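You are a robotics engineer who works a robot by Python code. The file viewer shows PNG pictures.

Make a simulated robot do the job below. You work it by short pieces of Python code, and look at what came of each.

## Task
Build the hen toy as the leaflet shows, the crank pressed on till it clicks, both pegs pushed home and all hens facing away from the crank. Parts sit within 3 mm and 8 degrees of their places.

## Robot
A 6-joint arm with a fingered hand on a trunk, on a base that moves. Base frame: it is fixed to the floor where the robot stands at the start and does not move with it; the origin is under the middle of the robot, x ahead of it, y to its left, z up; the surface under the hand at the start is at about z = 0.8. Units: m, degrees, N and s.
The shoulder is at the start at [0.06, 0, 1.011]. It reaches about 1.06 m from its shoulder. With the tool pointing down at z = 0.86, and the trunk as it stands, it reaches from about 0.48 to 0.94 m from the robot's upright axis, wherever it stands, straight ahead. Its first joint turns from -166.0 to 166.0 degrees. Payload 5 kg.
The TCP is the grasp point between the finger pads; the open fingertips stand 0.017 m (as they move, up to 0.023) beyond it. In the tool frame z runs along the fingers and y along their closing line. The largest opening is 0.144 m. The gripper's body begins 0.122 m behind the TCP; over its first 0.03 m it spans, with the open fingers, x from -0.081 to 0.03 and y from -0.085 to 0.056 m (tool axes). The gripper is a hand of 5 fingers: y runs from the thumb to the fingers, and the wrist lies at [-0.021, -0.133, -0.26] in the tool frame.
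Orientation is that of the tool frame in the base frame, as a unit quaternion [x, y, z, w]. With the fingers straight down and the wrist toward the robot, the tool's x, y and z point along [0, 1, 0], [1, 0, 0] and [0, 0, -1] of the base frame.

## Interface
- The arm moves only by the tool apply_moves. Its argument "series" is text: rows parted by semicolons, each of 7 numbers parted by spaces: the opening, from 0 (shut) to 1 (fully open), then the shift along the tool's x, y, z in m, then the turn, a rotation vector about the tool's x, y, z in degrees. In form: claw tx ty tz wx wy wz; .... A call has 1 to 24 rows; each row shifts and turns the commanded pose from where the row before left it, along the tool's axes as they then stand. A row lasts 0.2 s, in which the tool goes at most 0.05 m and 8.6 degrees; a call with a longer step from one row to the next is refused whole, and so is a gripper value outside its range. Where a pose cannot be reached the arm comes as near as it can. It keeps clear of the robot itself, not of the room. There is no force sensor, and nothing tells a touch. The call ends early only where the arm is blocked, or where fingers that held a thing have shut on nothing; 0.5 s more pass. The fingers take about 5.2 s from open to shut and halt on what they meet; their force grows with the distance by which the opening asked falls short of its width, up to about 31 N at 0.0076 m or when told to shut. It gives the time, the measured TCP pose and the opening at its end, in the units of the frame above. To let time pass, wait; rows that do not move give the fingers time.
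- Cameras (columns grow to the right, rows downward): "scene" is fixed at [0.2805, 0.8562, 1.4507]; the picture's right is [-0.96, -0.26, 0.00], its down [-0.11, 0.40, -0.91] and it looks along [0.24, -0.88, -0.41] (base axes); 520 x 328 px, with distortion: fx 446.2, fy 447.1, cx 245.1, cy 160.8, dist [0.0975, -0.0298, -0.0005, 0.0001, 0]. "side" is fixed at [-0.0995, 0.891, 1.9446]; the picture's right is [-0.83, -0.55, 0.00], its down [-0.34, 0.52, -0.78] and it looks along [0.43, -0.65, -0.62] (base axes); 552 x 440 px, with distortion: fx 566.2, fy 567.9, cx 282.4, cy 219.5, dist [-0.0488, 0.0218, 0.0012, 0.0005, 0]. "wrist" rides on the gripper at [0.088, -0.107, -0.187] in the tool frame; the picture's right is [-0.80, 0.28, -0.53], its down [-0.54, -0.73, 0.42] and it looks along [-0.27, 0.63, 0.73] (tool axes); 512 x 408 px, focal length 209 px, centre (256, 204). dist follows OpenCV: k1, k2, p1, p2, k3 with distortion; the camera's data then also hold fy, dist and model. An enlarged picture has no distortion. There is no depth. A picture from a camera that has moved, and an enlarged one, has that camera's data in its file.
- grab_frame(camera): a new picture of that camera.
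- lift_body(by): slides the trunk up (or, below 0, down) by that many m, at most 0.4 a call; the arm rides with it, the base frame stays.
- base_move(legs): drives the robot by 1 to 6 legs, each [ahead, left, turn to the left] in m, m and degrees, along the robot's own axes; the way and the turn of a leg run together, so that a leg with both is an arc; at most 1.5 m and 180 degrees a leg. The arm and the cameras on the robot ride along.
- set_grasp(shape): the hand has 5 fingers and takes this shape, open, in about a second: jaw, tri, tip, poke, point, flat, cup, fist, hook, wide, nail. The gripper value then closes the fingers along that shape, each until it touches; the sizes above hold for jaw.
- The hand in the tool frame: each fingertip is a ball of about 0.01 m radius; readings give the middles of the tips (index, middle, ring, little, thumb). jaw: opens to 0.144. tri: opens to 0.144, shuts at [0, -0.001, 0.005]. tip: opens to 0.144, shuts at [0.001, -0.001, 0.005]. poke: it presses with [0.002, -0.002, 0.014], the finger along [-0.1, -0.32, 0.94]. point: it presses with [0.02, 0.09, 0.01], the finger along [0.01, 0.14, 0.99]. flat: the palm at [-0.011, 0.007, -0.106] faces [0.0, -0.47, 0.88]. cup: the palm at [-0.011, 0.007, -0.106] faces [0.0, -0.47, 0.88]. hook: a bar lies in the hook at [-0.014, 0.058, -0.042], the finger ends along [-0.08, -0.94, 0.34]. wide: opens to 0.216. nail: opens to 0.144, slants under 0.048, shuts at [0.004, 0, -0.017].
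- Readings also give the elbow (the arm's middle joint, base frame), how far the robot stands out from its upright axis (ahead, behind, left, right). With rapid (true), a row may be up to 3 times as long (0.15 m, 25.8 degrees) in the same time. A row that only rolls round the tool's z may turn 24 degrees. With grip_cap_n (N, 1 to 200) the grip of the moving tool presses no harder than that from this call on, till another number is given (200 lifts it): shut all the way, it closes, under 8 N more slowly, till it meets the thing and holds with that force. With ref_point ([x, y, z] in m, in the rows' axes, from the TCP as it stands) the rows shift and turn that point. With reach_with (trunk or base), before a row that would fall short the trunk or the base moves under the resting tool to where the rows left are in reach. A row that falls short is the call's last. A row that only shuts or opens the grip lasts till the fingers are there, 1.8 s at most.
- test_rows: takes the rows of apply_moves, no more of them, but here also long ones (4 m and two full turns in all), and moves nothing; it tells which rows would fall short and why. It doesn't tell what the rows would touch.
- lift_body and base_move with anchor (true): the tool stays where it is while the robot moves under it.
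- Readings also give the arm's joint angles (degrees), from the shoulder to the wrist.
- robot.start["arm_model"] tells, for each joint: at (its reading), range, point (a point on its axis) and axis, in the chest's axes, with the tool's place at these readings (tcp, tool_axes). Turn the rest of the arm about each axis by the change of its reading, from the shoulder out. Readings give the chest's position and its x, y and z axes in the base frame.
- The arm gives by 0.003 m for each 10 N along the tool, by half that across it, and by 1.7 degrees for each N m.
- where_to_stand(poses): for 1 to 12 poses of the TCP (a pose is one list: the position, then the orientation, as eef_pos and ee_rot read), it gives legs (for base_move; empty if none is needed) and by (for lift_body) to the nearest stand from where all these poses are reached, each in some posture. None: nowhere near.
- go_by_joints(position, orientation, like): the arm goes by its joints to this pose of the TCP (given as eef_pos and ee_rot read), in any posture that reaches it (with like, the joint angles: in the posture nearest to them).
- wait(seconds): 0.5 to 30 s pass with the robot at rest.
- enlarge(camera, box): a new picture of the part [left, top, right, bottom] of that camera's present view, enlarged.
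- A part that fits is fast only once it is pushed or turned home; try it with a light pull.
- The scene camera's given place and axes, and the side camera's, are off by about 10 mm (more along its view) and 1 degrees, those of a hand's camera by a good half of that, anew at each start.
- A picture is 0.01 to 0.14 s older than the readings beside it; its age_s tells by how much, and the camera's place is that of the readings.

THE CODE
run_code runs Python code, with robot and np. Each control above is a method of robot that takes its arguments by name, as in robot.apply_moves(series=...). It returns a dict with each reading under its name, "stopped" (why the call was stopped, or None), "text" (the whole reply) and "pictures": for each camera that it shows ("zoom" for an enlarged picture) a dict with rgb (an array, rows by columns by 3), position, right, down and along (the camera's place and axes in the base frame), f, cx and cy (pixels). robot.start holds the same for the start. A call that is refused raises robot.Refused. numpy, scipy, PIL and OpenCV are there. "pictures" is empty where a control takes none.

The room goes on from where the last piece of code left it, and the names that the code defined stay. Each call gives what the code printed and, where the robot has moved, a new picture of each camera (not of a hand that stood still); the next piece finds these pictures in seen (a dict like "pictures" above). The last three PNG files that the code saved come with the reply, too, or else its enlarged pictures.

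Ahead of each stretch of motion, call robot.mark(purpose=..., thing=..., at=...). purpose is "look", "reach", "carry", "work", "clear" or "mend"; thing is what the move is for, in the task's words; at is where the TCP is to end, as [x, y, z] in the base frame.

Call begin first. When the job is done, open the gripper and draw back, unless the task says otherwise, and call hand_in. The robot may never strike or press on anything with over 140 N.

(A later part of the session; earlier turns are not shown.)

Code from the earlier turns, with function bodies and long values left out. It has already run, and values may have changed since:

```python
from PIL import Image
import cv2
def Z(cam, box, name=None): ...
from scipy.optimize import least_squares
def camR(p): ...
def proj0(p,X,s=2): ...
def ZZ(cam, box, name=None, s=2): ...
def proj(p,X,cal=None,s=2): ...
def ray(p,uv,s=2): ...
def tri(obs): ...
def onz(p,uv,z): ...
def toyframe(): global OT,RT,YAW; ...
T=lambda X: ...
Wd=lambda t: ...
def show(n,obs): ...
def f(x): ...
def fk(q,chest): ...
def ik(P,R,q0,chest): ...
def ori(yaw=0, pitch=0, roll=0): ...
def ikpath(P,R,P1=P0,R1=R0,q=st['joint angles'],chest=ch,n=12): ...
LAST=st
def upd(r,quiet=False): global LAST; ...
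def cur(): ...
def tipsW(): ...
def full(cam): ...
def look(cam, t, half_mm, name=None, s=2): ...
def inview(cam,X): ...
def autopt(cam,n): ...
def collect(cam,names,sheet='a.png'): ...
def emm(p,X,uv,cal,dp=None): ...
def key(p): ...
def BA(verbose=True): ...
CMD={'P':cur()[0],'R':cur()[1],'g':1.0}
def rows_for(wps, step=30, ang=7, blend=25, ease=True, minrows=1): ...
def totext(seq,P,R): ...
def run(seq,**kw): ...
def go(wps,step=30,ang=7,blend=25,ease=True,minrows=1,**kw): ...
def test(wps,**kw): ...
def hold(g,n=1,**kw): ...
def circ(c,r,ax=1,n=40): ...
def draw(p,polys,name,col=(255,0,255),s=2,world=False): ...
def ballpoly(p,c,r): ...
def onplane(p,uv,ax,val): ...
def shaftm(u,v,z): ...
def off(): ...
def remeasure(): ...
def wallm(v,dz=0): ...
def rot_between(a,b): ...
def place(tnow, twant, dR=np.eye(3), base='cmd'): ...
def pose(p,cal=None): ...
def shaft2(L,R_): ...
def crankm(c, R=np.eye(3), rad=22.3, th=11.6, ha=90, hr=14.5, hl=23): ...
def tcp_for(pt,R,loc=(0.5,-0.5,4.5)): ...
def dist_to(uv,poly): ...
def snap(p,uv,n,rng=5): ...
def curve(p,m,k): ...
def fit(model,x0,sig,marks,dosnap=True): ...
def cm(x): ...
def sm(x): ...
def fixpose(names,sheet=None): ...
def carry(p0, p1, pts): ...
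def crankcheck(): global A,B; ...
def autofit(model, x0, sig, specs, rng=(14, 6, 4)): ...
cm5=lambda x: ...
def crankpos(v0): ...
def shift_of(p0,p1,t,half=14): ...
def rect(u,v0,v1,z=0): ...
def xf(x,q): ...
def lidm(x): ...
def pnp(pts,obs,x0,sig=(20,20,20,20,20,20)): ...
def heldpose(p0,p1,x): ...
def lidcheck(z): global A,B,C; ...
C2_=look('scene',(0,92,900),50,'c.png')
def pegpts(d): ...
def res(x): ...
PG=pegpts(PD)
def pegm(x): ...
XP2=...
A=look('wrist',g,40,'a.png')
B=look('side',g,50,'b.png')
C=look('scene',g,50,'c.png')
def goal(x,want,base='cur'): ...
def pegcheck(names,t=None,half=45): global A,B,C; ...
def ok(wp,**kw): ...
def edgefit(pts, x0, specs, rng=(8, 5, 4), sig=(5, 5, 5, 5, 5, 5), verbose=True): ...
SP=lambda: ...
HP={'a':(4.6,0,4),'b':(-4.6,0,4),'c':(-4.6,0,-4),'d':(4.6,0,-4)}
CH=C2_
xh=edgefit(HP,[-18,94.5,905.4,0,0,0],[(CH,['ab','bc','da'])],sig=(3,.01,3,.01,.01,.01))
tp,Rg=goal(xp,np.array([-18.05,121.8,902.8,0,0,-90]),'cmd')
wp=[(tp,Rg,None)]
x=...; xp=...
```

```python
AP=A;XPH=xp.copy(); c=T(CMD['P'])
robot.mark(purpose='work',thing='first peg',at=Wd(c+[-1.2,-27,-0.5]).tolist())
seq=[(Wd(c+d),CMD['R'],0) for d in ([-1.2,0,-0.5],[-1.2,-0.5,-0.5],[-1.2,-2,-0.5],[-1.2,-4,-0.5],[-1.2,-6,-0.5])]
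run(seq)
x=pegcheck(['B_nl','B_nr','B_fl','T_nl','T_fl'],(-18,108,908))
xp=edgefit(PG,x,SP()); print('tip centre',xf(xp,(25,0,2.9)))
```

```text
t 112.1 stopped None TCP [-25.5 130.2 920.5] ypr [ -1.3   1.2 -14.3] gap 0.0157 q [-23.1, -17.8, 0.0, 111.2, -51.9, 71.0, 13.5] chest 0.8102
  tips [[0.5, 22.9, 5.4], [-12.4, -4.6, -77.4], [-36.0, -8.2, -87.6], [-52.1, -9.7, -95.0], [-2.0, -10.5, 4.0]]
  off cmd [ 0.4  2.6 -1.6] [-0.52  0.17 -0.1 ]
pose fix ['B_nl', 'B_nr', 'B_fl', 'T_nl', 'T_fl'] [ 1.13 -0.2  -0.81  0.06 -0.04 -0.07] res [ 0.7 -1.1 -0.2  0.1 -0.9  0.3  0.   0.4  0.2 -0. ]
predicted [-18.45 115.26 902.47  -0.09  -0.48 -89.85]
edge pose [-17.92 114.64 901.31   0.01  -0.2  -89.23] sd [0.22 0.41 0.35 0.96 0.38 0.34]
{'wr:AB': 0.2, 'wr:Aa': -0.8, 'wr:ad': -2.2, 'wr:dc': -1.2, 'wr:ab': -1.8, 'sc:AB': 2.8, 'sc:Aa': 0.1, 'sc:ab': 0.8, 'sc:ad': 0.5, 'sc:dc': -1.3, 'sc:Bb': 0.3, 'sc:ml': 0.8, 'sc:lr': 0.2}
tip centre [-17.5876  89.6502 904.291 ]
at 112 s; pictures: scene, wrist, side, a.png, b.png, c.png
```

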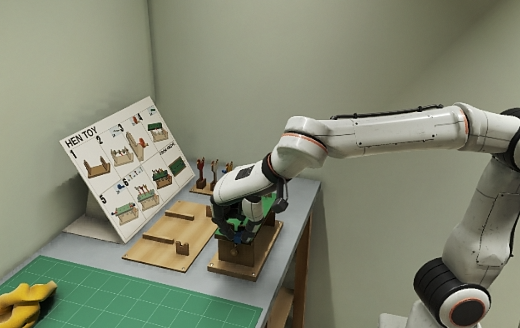

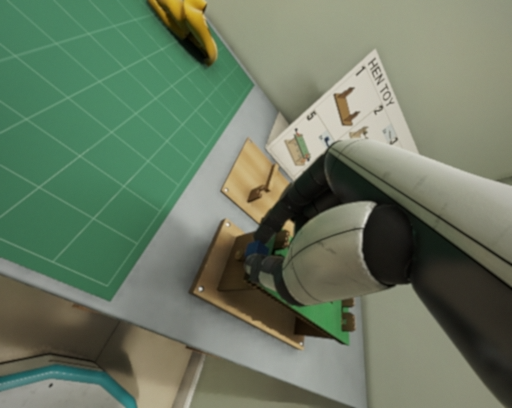

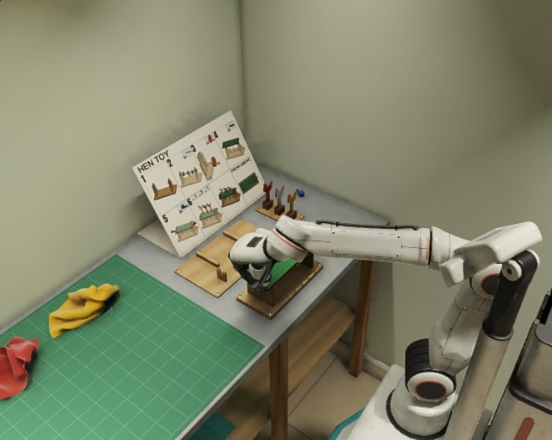

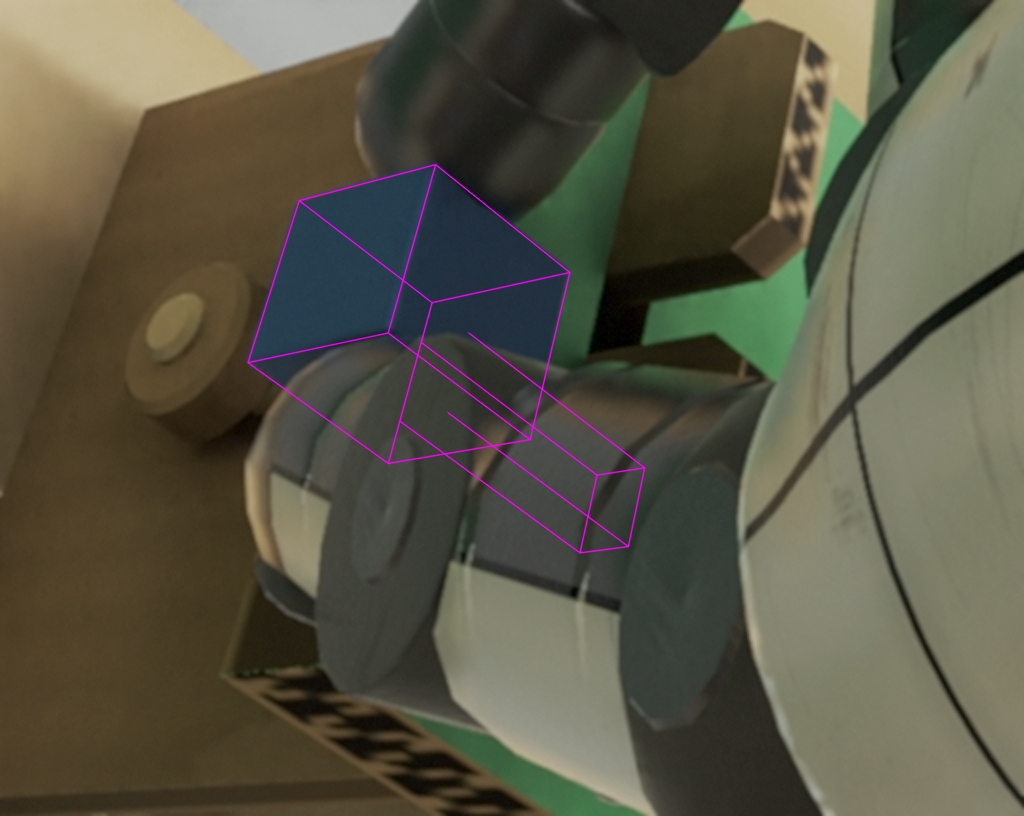

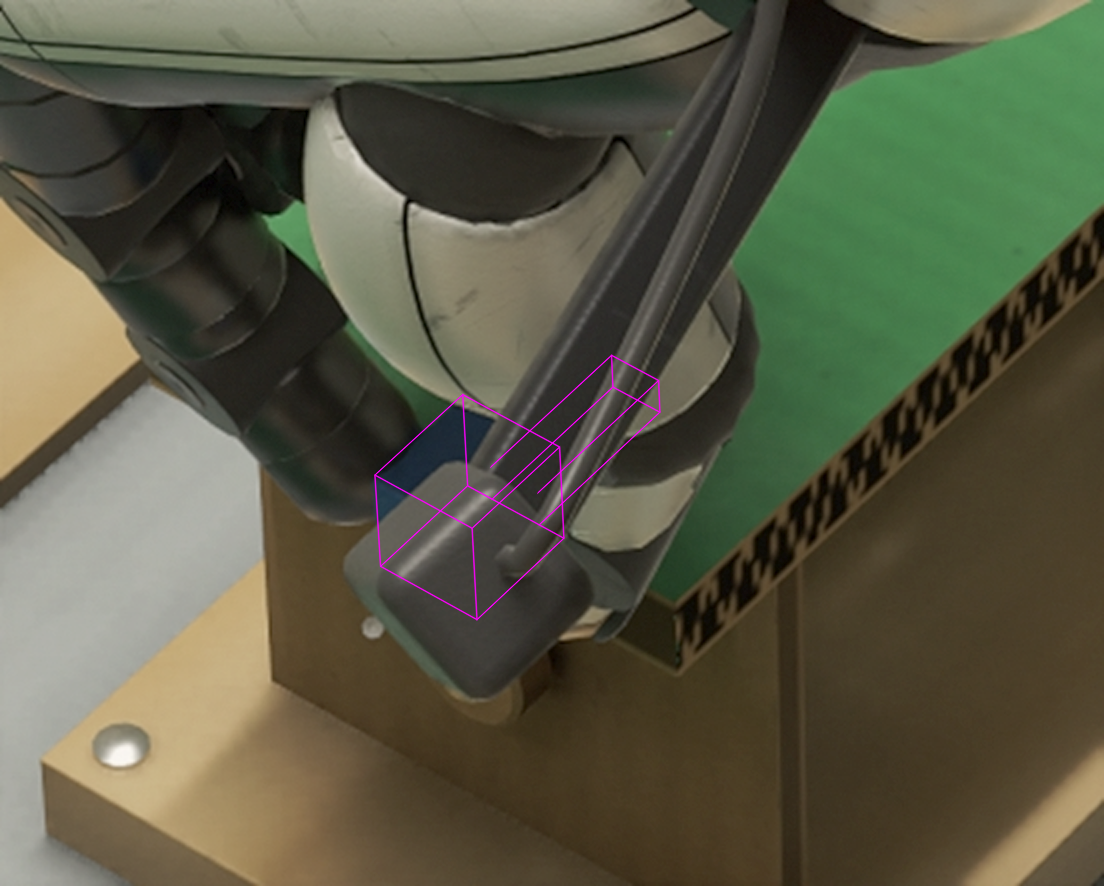

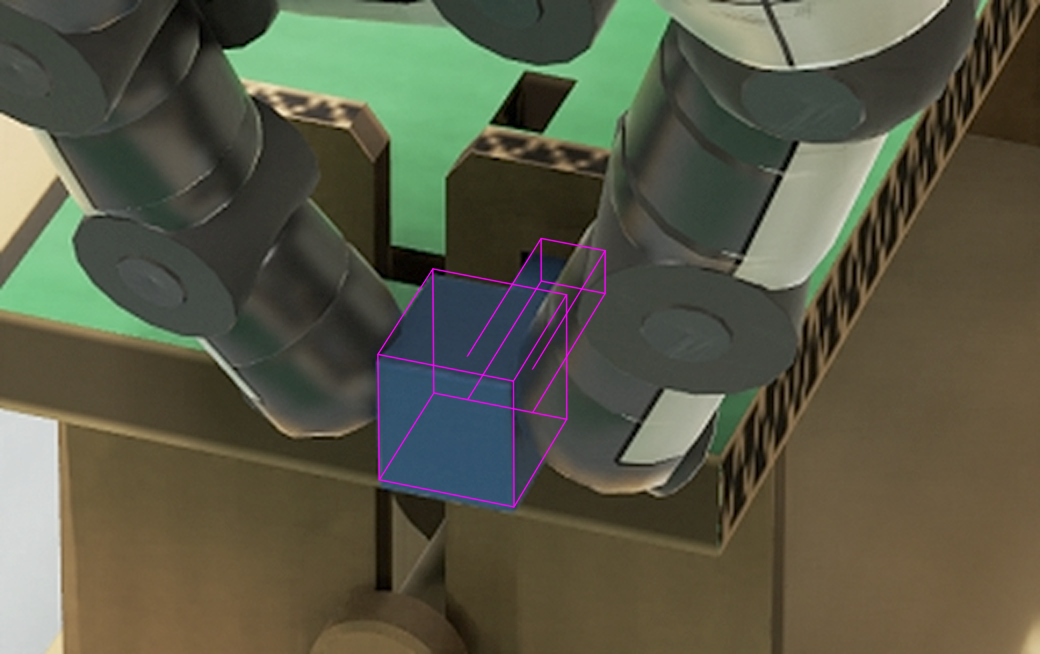

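```python
c=T(CMD['P'])
go([(c+[0,-2,0.7],None,None),(c+[0,-21,0.7],None,None)],step=2.6,blend=1)
x=pegcheck(['B_nl','B_nr','B_fl','T_nl','T_fl'],(-18,98,908))
```

```text
t 114.3 stopped None TCP [-26.9 108.2 921.1] ypr [ -1.5   1.1 -14.3] gap 0.0158 q [-19.8, -19.3, 0.0, 112.3, -49.8, 69.3, 10.6] chest 0.8102
  tips [[0.2, 23.8, 5.3], [-12.4, -4.6, -77.4], [-36.0, -8.2, -87.6], [-52.1, -9.7, -95.0], [-2.0, -10.5, 4.0]]
  off cmd [-1.   1.5 -1.7] [-0.34  0.17  0.04]
pose fix ['B_nl', 'B_nr', 'B_fl', 'T_nl', 'T_fl'] [-0.9   0.32 -0.17  0.09 -0.01 -0.04] res [ 0.2 -0.2 -0.1  0.1 -0.8  0.3 -0.1  0.4  0.4 -0.6]
predicted [-18.4   94.2  903.19  -0.16  -0.44 -89.84]
at 114 s; pictures: scene, wrist, side, a.png, b.png, c.png
```

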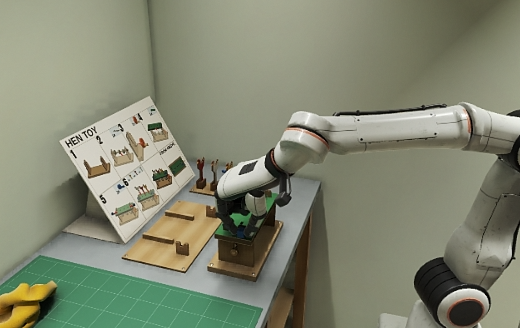

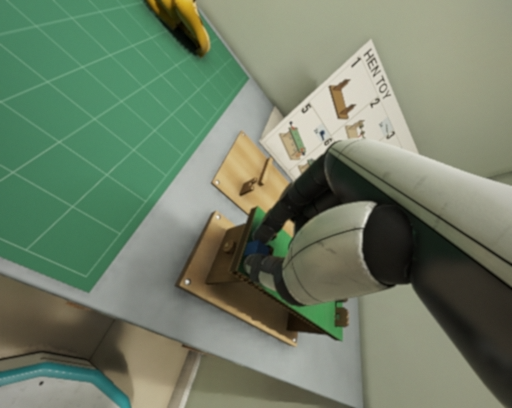

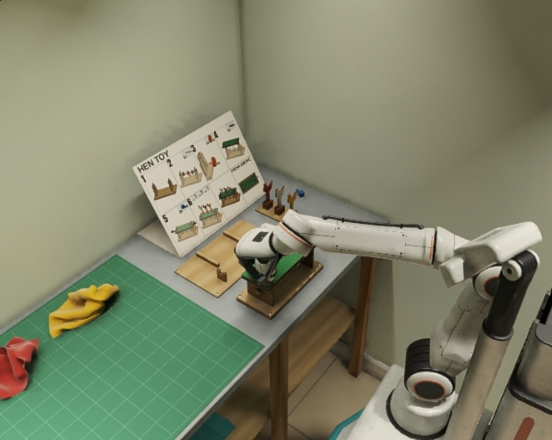

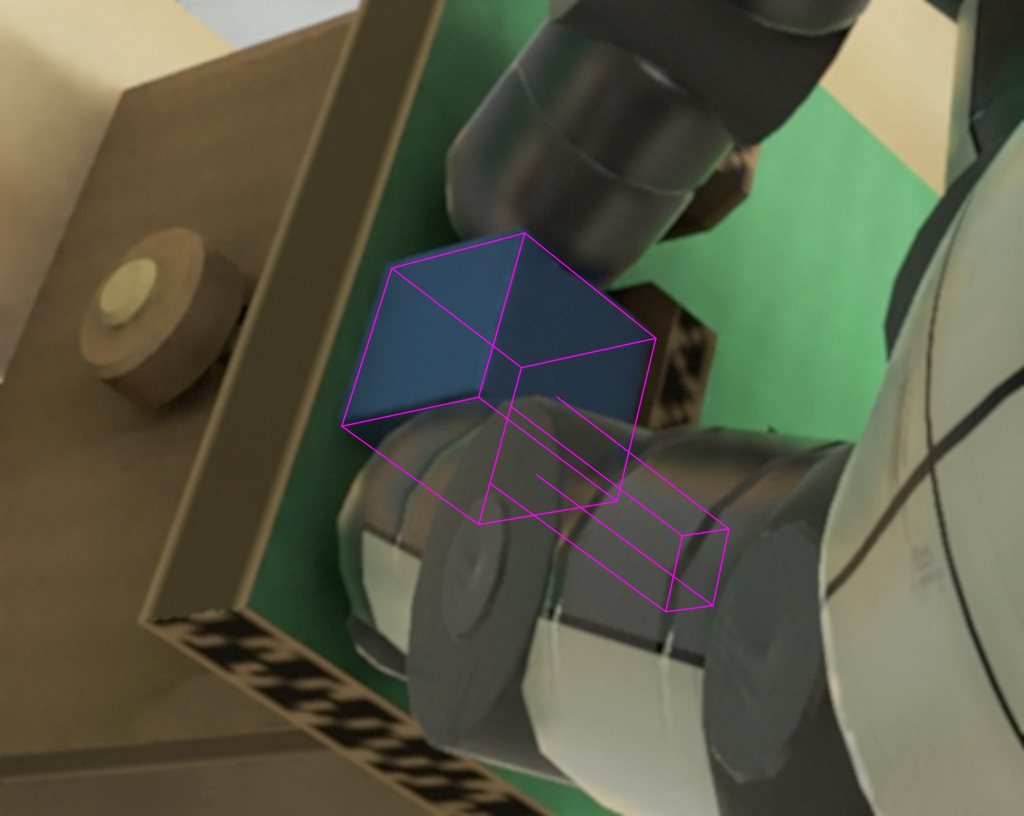

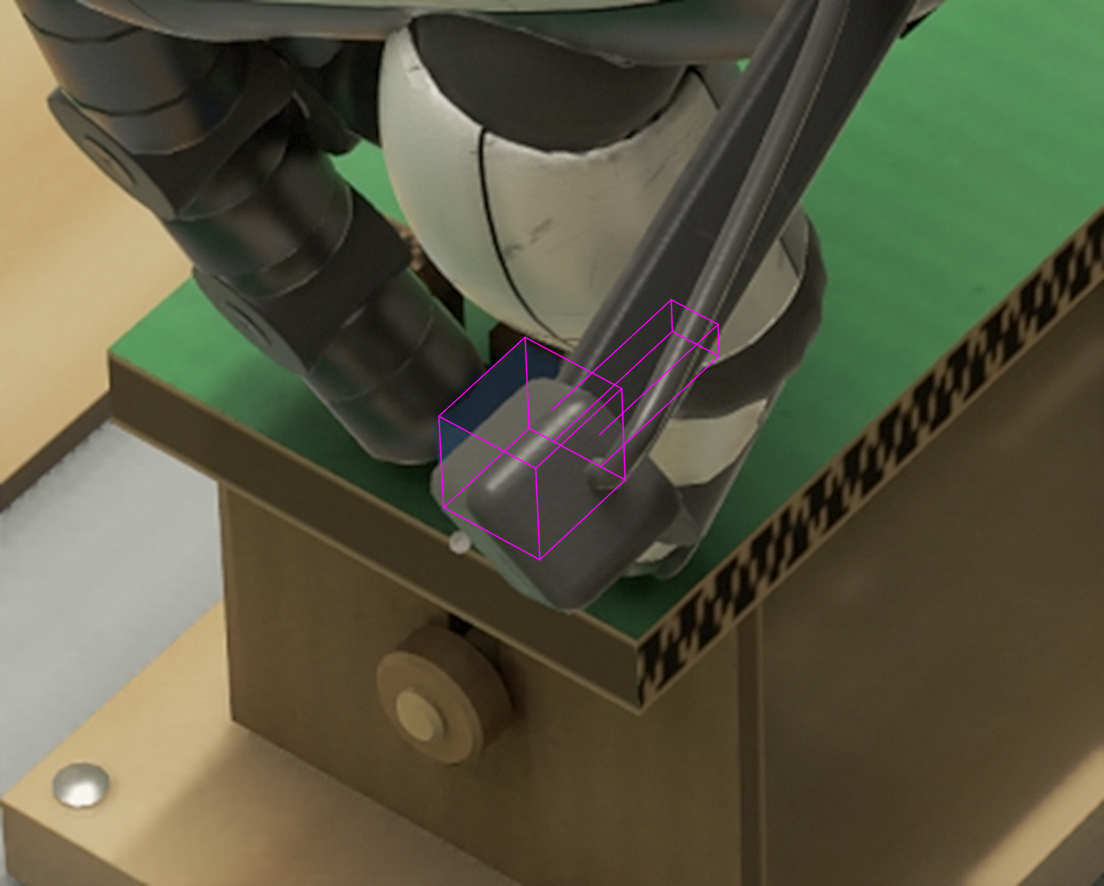

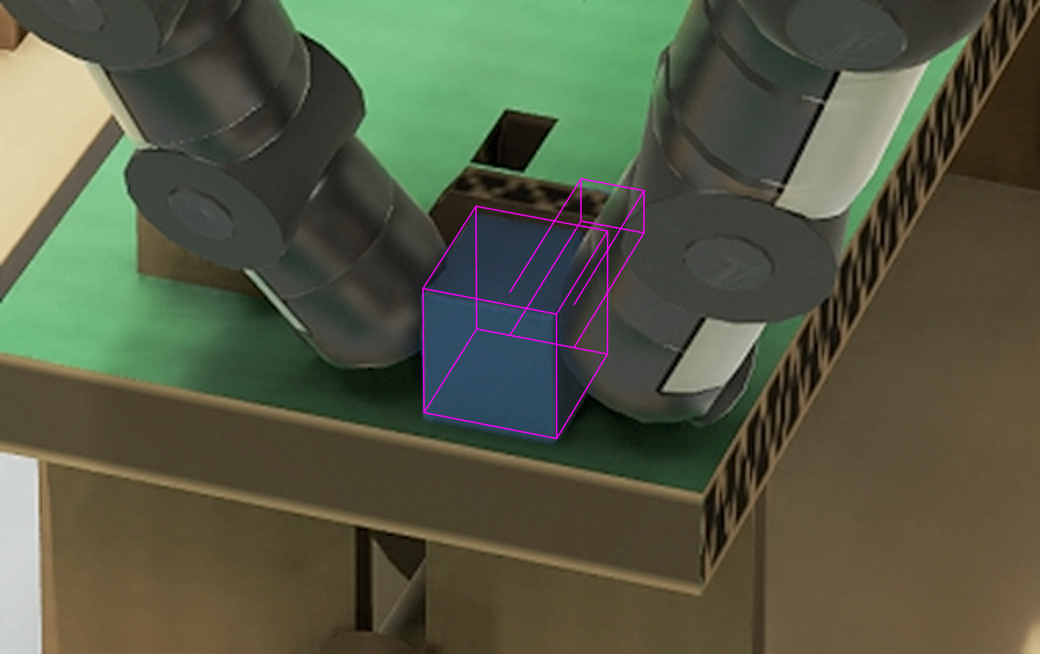

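```python
c=T(CMD['P'])
go([(c+[0.1,-1.6,-0.4],None,None)],step=0.8)
robot.mark(purpose='clear',thing='first peg',at=Wd(c+[10,10,50]).tolist())
hold(0.26)
x=pegcheck(['B_nl','B_nr','B_fl','T_nl','T_fl'],(-18,98,908))
xp=edgefit(PG,[-18.2,94.5,901.7,0,0,-90],[(A,['AB',('A','a',.1,.45),('a','d',.6,.92),('d','c',.1,.45),('a','b',.15,.8)]),(C,['AB','Aa','ab','ad','dc','Bb'])],rng=(10,6,4))
draw(A,pegm(xp),'a.png');draw(B,pegm(xp),'b.png');draw(C,pegm(xp),'c.png')
```

```text
t 115.6 stopped None TCP [-25.1 107.9 919.9] ypr [ -1.5   1.1 -14.3] gap 0.0162 q [-19.7, -19.3, 0.0, 112.3, -49.7, 69.1, 10.5] chest 0.8102
  tips [[0.3, 23.0, 5.5], [-11.1, -3.9, -80.1], [-36.0, -7.0, -89.0], [-51.7, -8.9, -96.0], [-1.7, -9.9, 3.4]]
  off cmd [ 0.7  2.9 -2.5] [-0.42  0.25  0.05]
t 117.1 stopped None TCP [-25.8 107.5 920.5] ypr [ -1.5   1.1 -14.4] gap 0.039 q [-19.6, -19.4, 0.0, 112.4, -49.7, 69.1, 10.4] chest 0.8102
  tips [[0.3, 30.3, 6.0], [-12.5, -5.5, -67.7], [-34.9, -7.2, -81.2], [-51.8, -10.5, -89.5], [-0.1, -30.1, 3.8]]
  off cmd [ 0.1  2.4 -1.9] [-0.43  0.09  0.05]
pose fix ['B_nl', 'B_nr', 'B_fl', 'T_nl', 'T_fl'] [ 0.79  0.26  0.07  0.09 -0.06 -0.06] res [ 0.9 -0.9 -0.2  0.7 -0.3 -0.1 -0.2  0.2 -0.  -0.2]
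predicted [-18.13  92.46 902.4   -0.04  -0.54 -89.82]
edge pose [-17.9   94.9  902.26   0.08   1.18 -89.48] sd [0.46 0.37 0.34 1.07 0.57 0.98]
{'wr:AB': 0.3, 'wr:Aa': -0.6, 'wr:ad': -1.5, 'wr:dc': -0.8, 'wr:ab': -1.0, 'sc:AB': 0.4, 'sc:Aa': 0.4, 'sc:ab': 0.3, 'sc:ad': 0.9, 'sc:dc': 0.2, 'sc:Bb': -0.3}
at 117 s; pictures: scene, wrist, side, a.png, b.png, c.png
```

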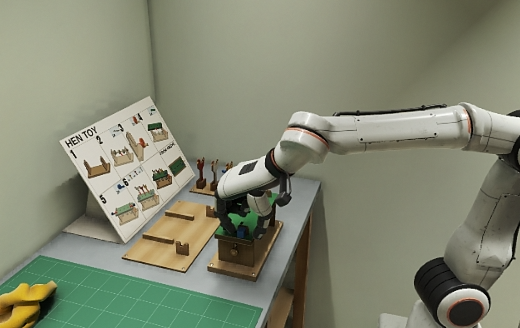

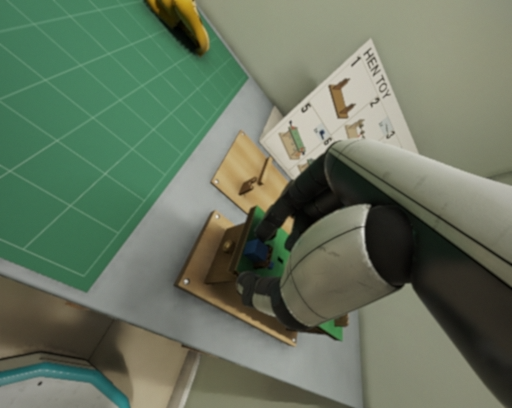

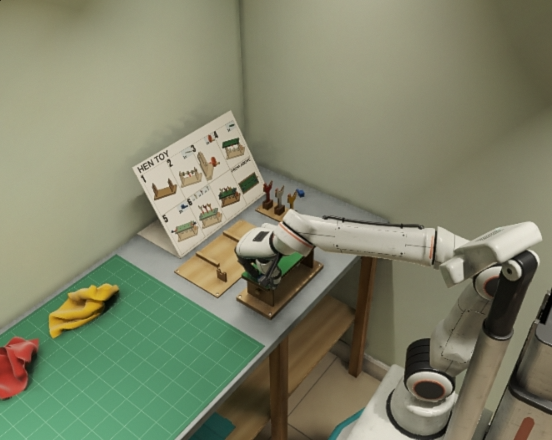

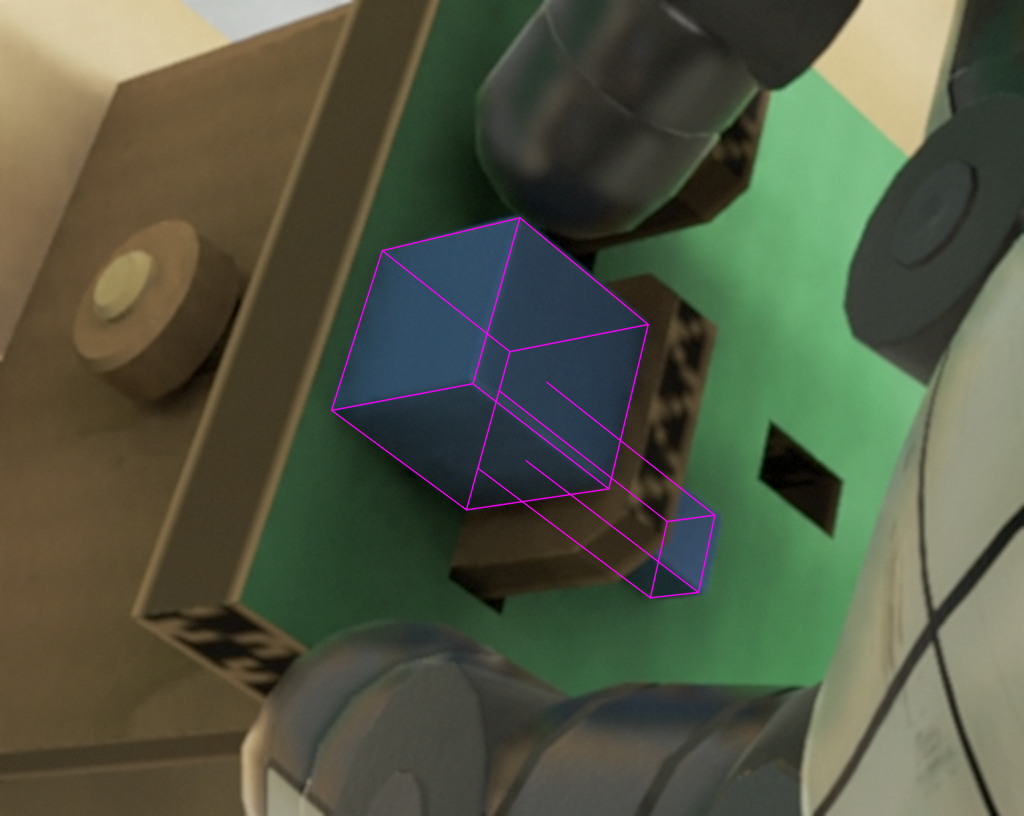

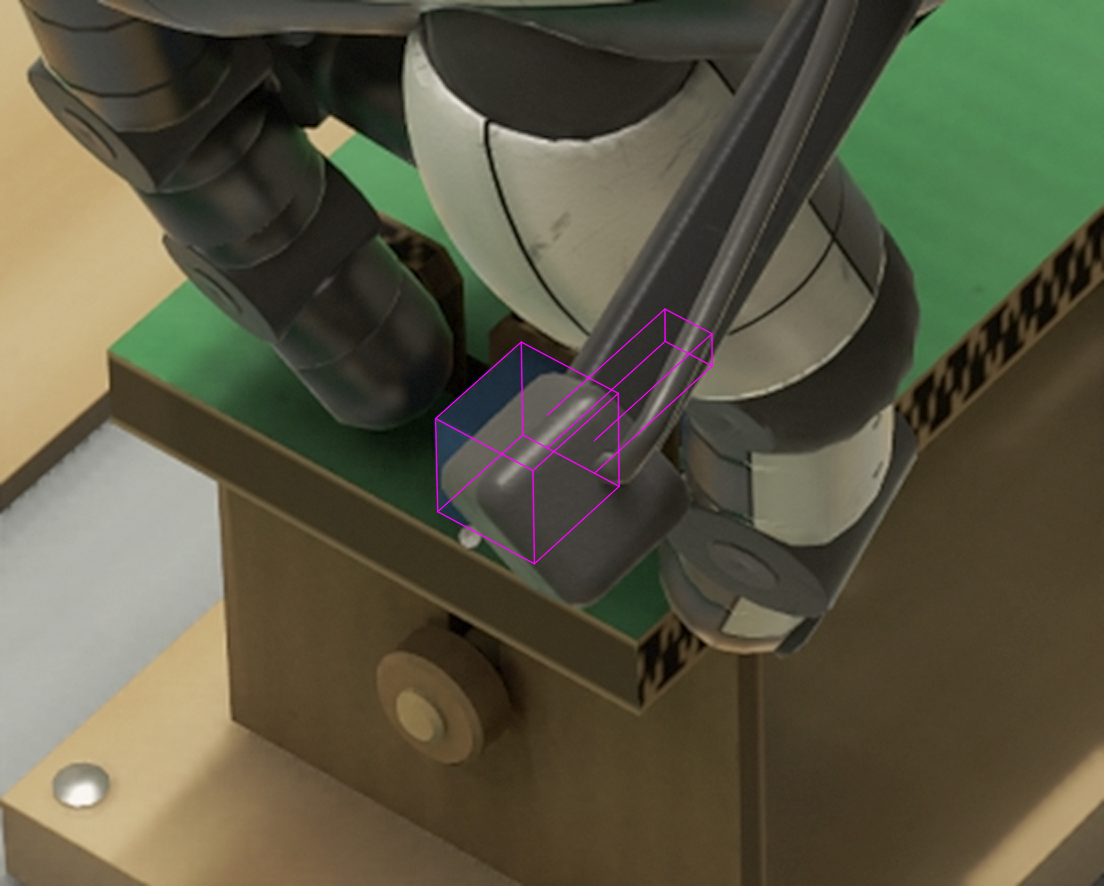

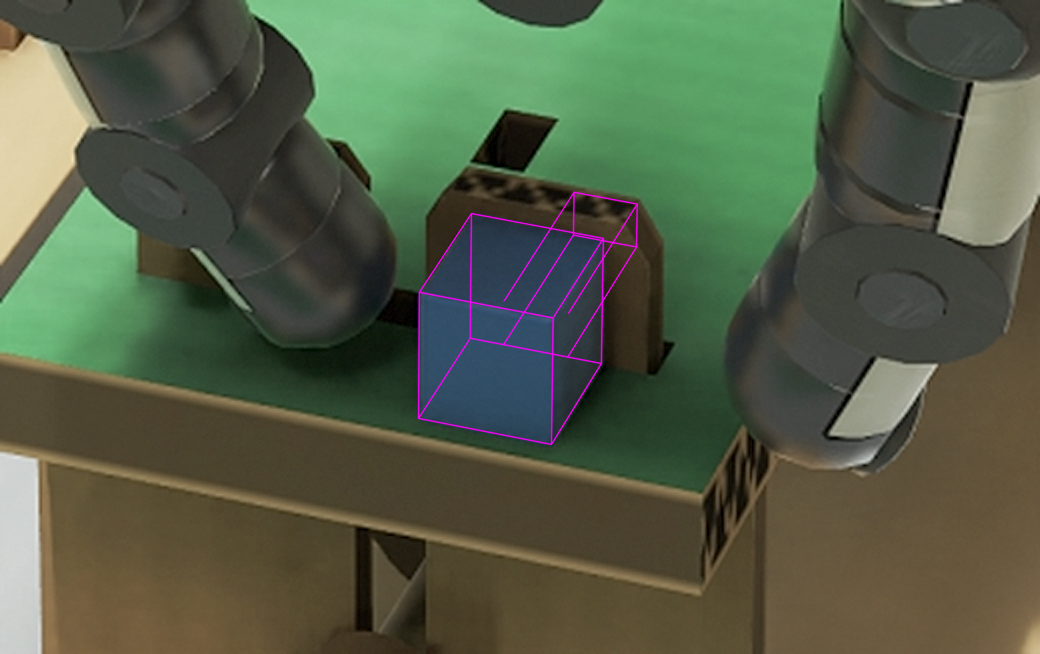

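```python
R2=ori(XP2[5]-90,0,17); g2=xf(XP2,(-11,0,13.3)); print(g2)
c=T(CMD['P'])
wp=[(c+[8,8,55],ori(-5,0,-12),0.22),((110,-170,985),ori(-65,0,8),0.2),(tcp_for(g2+[-12,-3,135],R2),R2,0.2),(tcp_for(g2+[0,0,22],R2),R2,0.2)]
test(wp,step=30,ang=7,blend=45)
print(np.round([T(s[0]) for s in rows_for(wp,step=30,ang=7,blend=45)]))
```

```text
[ 194.6036 -371.9268  814.2186]
rows 26 q end [ 23.  43.   0.  46. -70.  99.  77.] max dq [ 4.  9.  0. 13.  6.  9.  7.] min|q5| 73.0 wrist min v,z [-210. 1083.]
every row is in reach
fingertips at the last pose, as now bent (base frame): [[0.681, -0.459, 0.832], [0.671, -0.412, 0.899], [0.651, -0.396, 0.904], [0.637, -0.384, 0.907], [0.712, -0.409, 0.834]]
[[ -24.  107.  938.]
 [ -19.  109.  964.]
 [ -10.   96.  977.]
 [   1.   70.  979.]
 [  13.   44.  979.]
 [  25.   18.  980.]
 [  37.   -9.  981.]
 [  49.  -35.  981.]
 [  61.  -62.  982.]
 [  73.  -88.  983.]
 [  85. -114.  984.]
 [  97. -141.  984.]
 [ 108. -167.  983.]
 [ 118. -193.  981.]
 [ 127. -218.  978.]
 [ 135. -243.  974.]
 [ 144. -269.  970.]
 [ 153. -294.  966.]
 [ 162. -319.  962.]
 [ 170. -344.  957.]
 [ 177. -362.  947.]
 [ 183. -372.  928.]
 [ 186. -373.  901.]
 [ 189. -372.  872.]
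 [ 192. -372.  850.]
 [ 193. -371.  840.]]
at 117 s; pictures: scene, wrist, side
```

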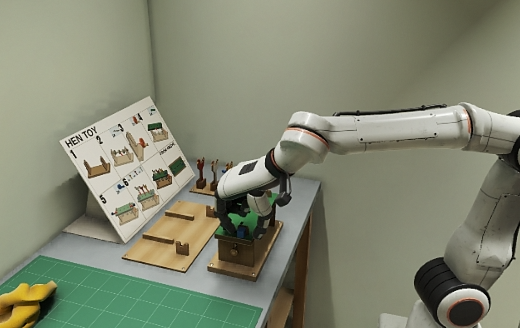

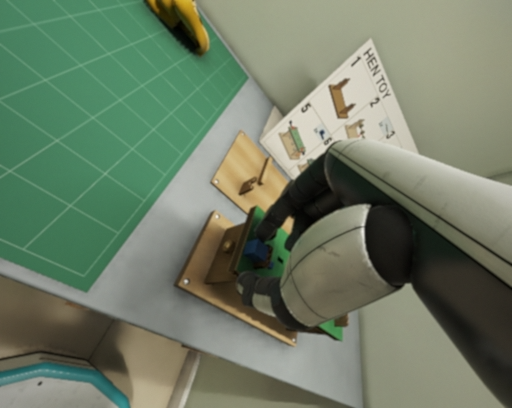

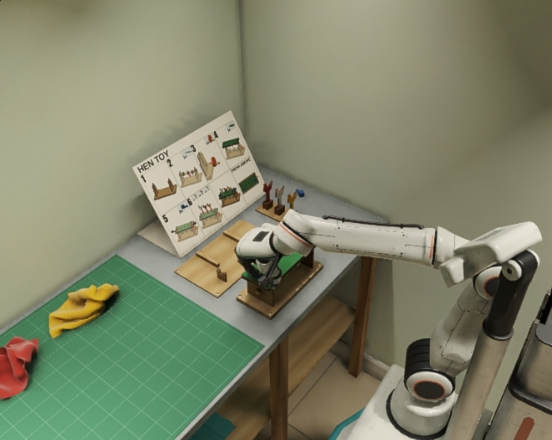

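```python
robot.mark(purpose='reach',thing='second peg',at=Wd(tcp_for(g2,R2)).tolist())
wp[-1]=(tcp_for(g2+[0,0,30],R2),R2,0.2)
print(len(rows_for(wp,step=33,ang=7.6,blend=45)))
if ok(wp,step=33,ang=7.6,blend=45):
    go(wp,step=33,ang=7.6,blend=45)
    fixpose(['H_nr','H_nl','B_nr','T_nr'])
    A=look('wrist',g2+[0,0,10],50);B=look('side',(170,-310,890),110);C=look('scene',(170,-310,880),110)
    t=tipsW(); print(T(t[[0,4]]))
    for p,n in ((A,'a.png'),(B,'b.png'),(C,'c.png')): draw(p,pegm(XP2)+[ballpoly(p,t[0],9.3),ballpoly(p,t[4],10.7)],n)
```

```text
23
every row is in reach
t 122.8 stopped None TCP [ 193.9 -371.5  846.9] ypr [-118.9   -0.4   16.9] gap 0.034 q [23.5, 43.2, 0.0, 45.5, -69.9, 100.0, 76.0] chest 0.8106
  tips [[8.6, 23.9, 5.5], [-20.1, -5.2, -67.3], [-34.8, -9.4, -78.9], [-51.7, -12.2, -87.6], [0.4, -26.4, 4.3]]
  off cmd [ 1.1  0.  -1.5] [ 0.38 -0.09  0.03]
pose fix ['H_nr'] [-0.09  0.54  0.11  0.07  0.02 -0.03] res [0.1 0.1]
[[ 190.939  -397.1475  843.9829]
 [ 208.0445 -349.1335  843.0753]]
at 123 s; pictures: scene, wrist, side, a.png, b.png, c.png
```

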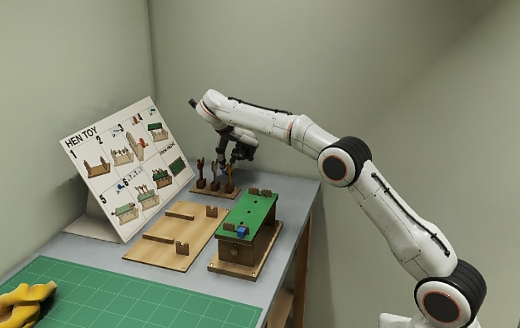

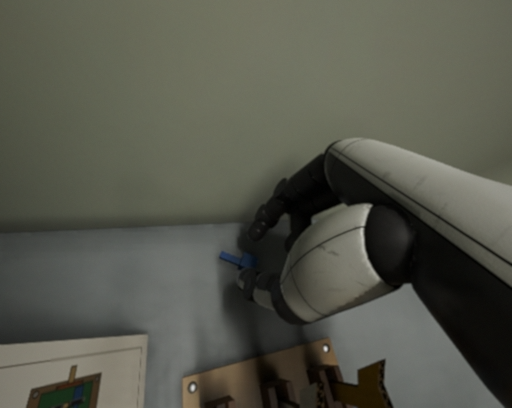

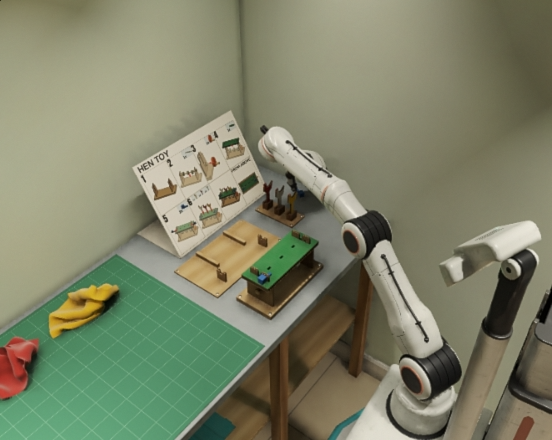

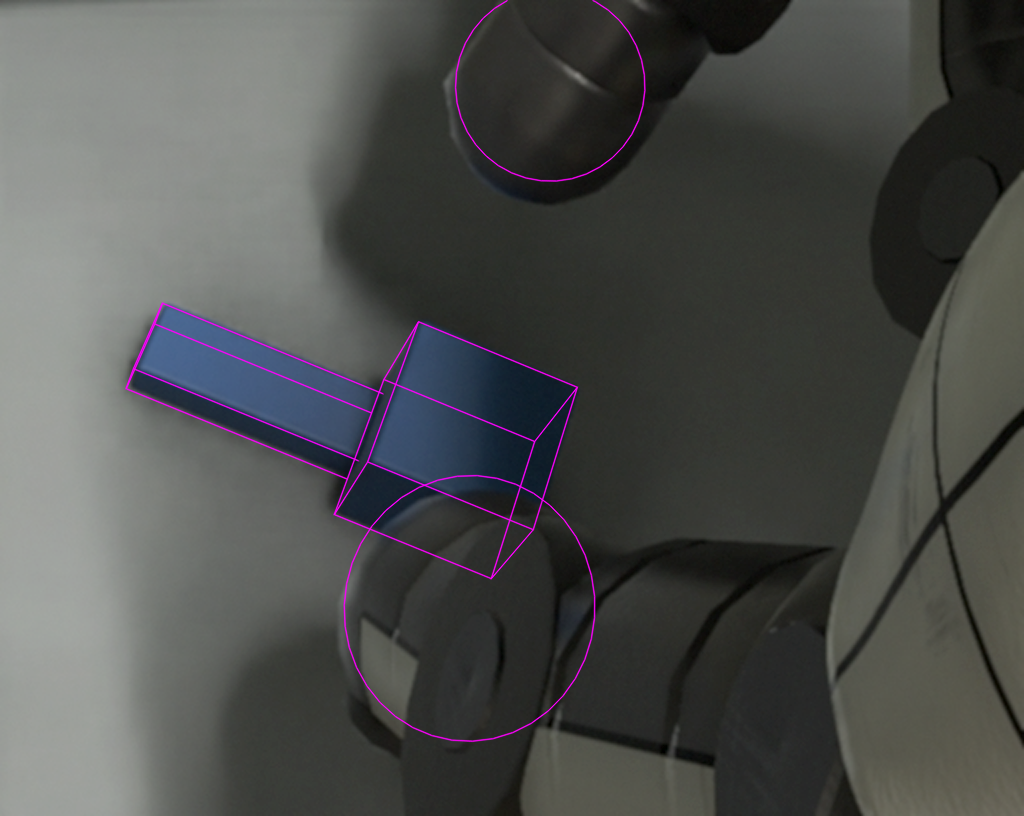

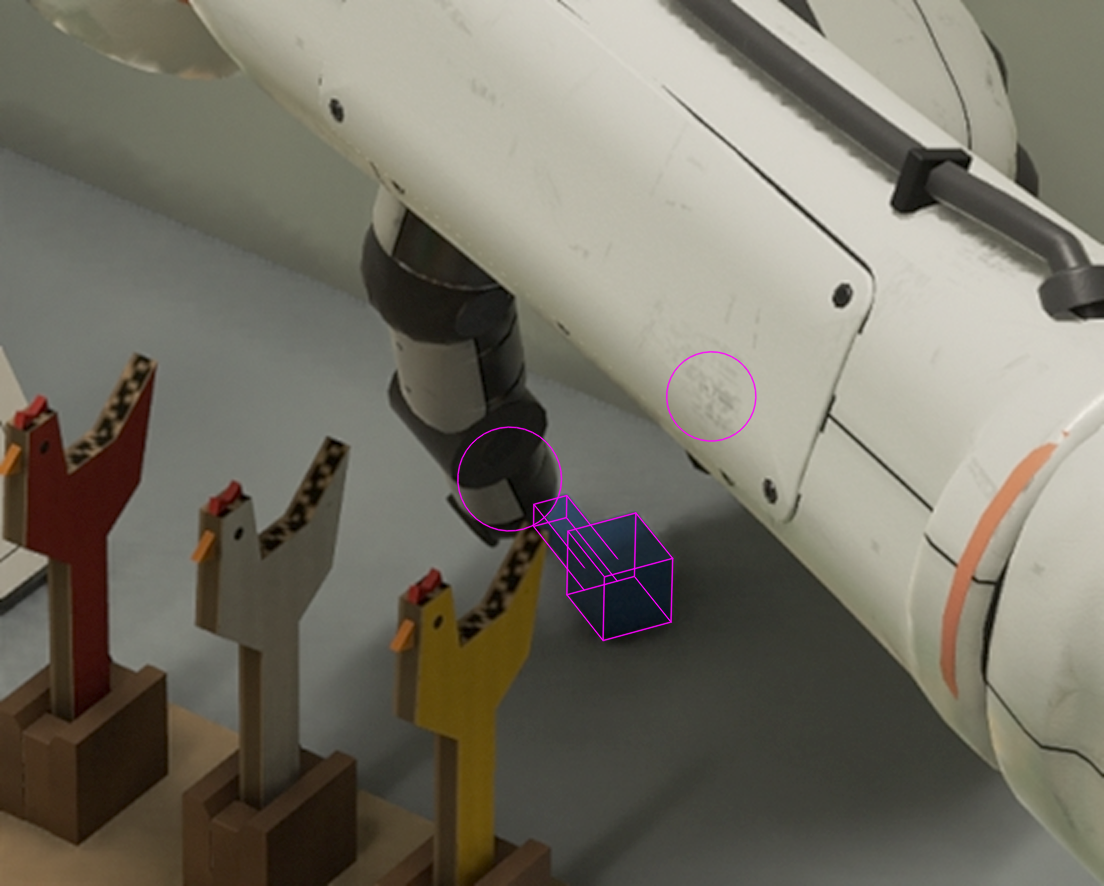

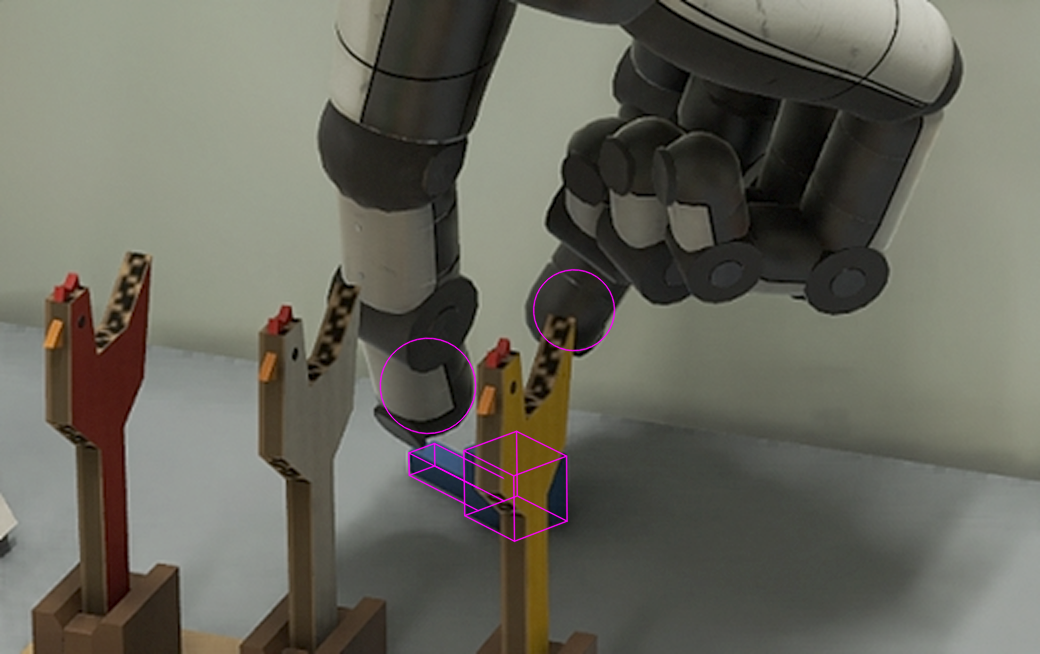

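```python
o=off(); print(o)
tg=tcp_for(g2+[0,0,0.2],R2)-o*[0.8,1,0.6]
go([(tg+[0,0,15],R2,0.33),(tg,R2,0.33)],step=5)
print(T(tipsW()[[0,4]]))
```

```text
[ 1.0669  0.0077 -1.4758]
t 124.6 stopped None TCP [ 193.1 -369.5  819.2] ypr [-118.9   -0.4   16.9] gap 0.0547 q [23.5, 42.2, 0.0, 51.1, -68.3, 95.3, 81.1] chest 0.8106
  tips [[10.4, 34.3, 6.4], [-21.5, -6.6, -67.4], [-36.7, -10.0, -77.8], [-51.7, -12.2, -87.6], [0.1, -35.1, 3.8]]
  off cmd [ 1.2  2.  -0.3] [ 0.38 -0.09  0.03]
[[ 186.9326 -405.2533  815.8773]
 [ 211.1384 -339.3497  815.8234]]
at 125 s; pictures: scene, wrist, side
```

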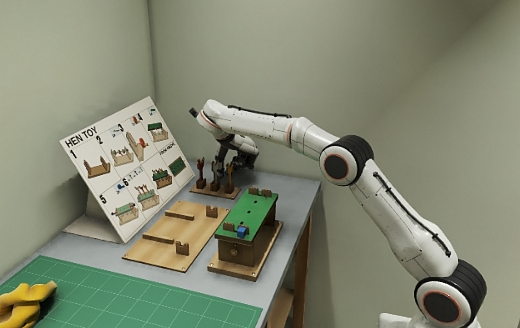

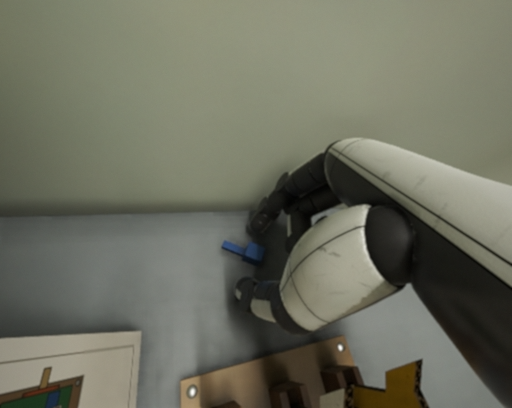

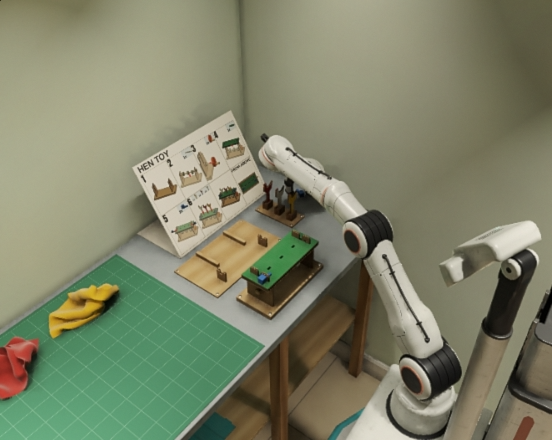

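```python
P,R=cur(); k=T(P+R@np.array([0,50,-40])/1000); print(k)
A=look('wrist',k,70);B=look('side',k,70);C=look('scene',k,70)
for p,n in ((A,'a.png'),(B,'b.png'),(C,'c.png')):
    Image.fromarray((255*(cv2.resize(p['rgb'],None,fx=2,fy=2,interpolation=cv2.INTER_CUBIC)/255.)**0.5).astype(np.uint8)).save(n)
print(LAST['text'])
```

```text
[ 158.6888 -407.9228  857.142 ]
time: 124.6
eef_pos: [0.6945, -0.4334, 0.8192]
ee_rot: [0.949, -0.277, 0.142, 0.038]
finger_gap: 0.0547
shape: tip
fingertips: [[0.0104, 0.0343, 0.0064], [-0.0215, -0.0066, -0.0674], [-0.0367, -0.01, -0.0778], [-0.0517, -0.0122, -0.0876], [0.0001, -0.0351, 0.0038]]
joint angles: [23.5, 42.2, 0.0, 51.1, -68.3, 95.3, 81.1]
elbow: [0.3062, -0.1046, 1.0461]
joints allow a turn about the tool's z of: [10.0, -70.0]
trunk travel left (down, up): [-0.22, 0.37]
robot x, y, heading: [0.0006, 0.0007, 0.1]
stands out: [0.798, 0.319, 0.319, 0.5]
chest position: [0.0017, 0.0004, 0.8106]
chest axes: [[1.0, 0.0, -0.0014], [0.0, 1.0, 0.0006], [0.0014, -0.0006, 1.0]]
at 128 s; pictures: a.png, b.png, c.png
```

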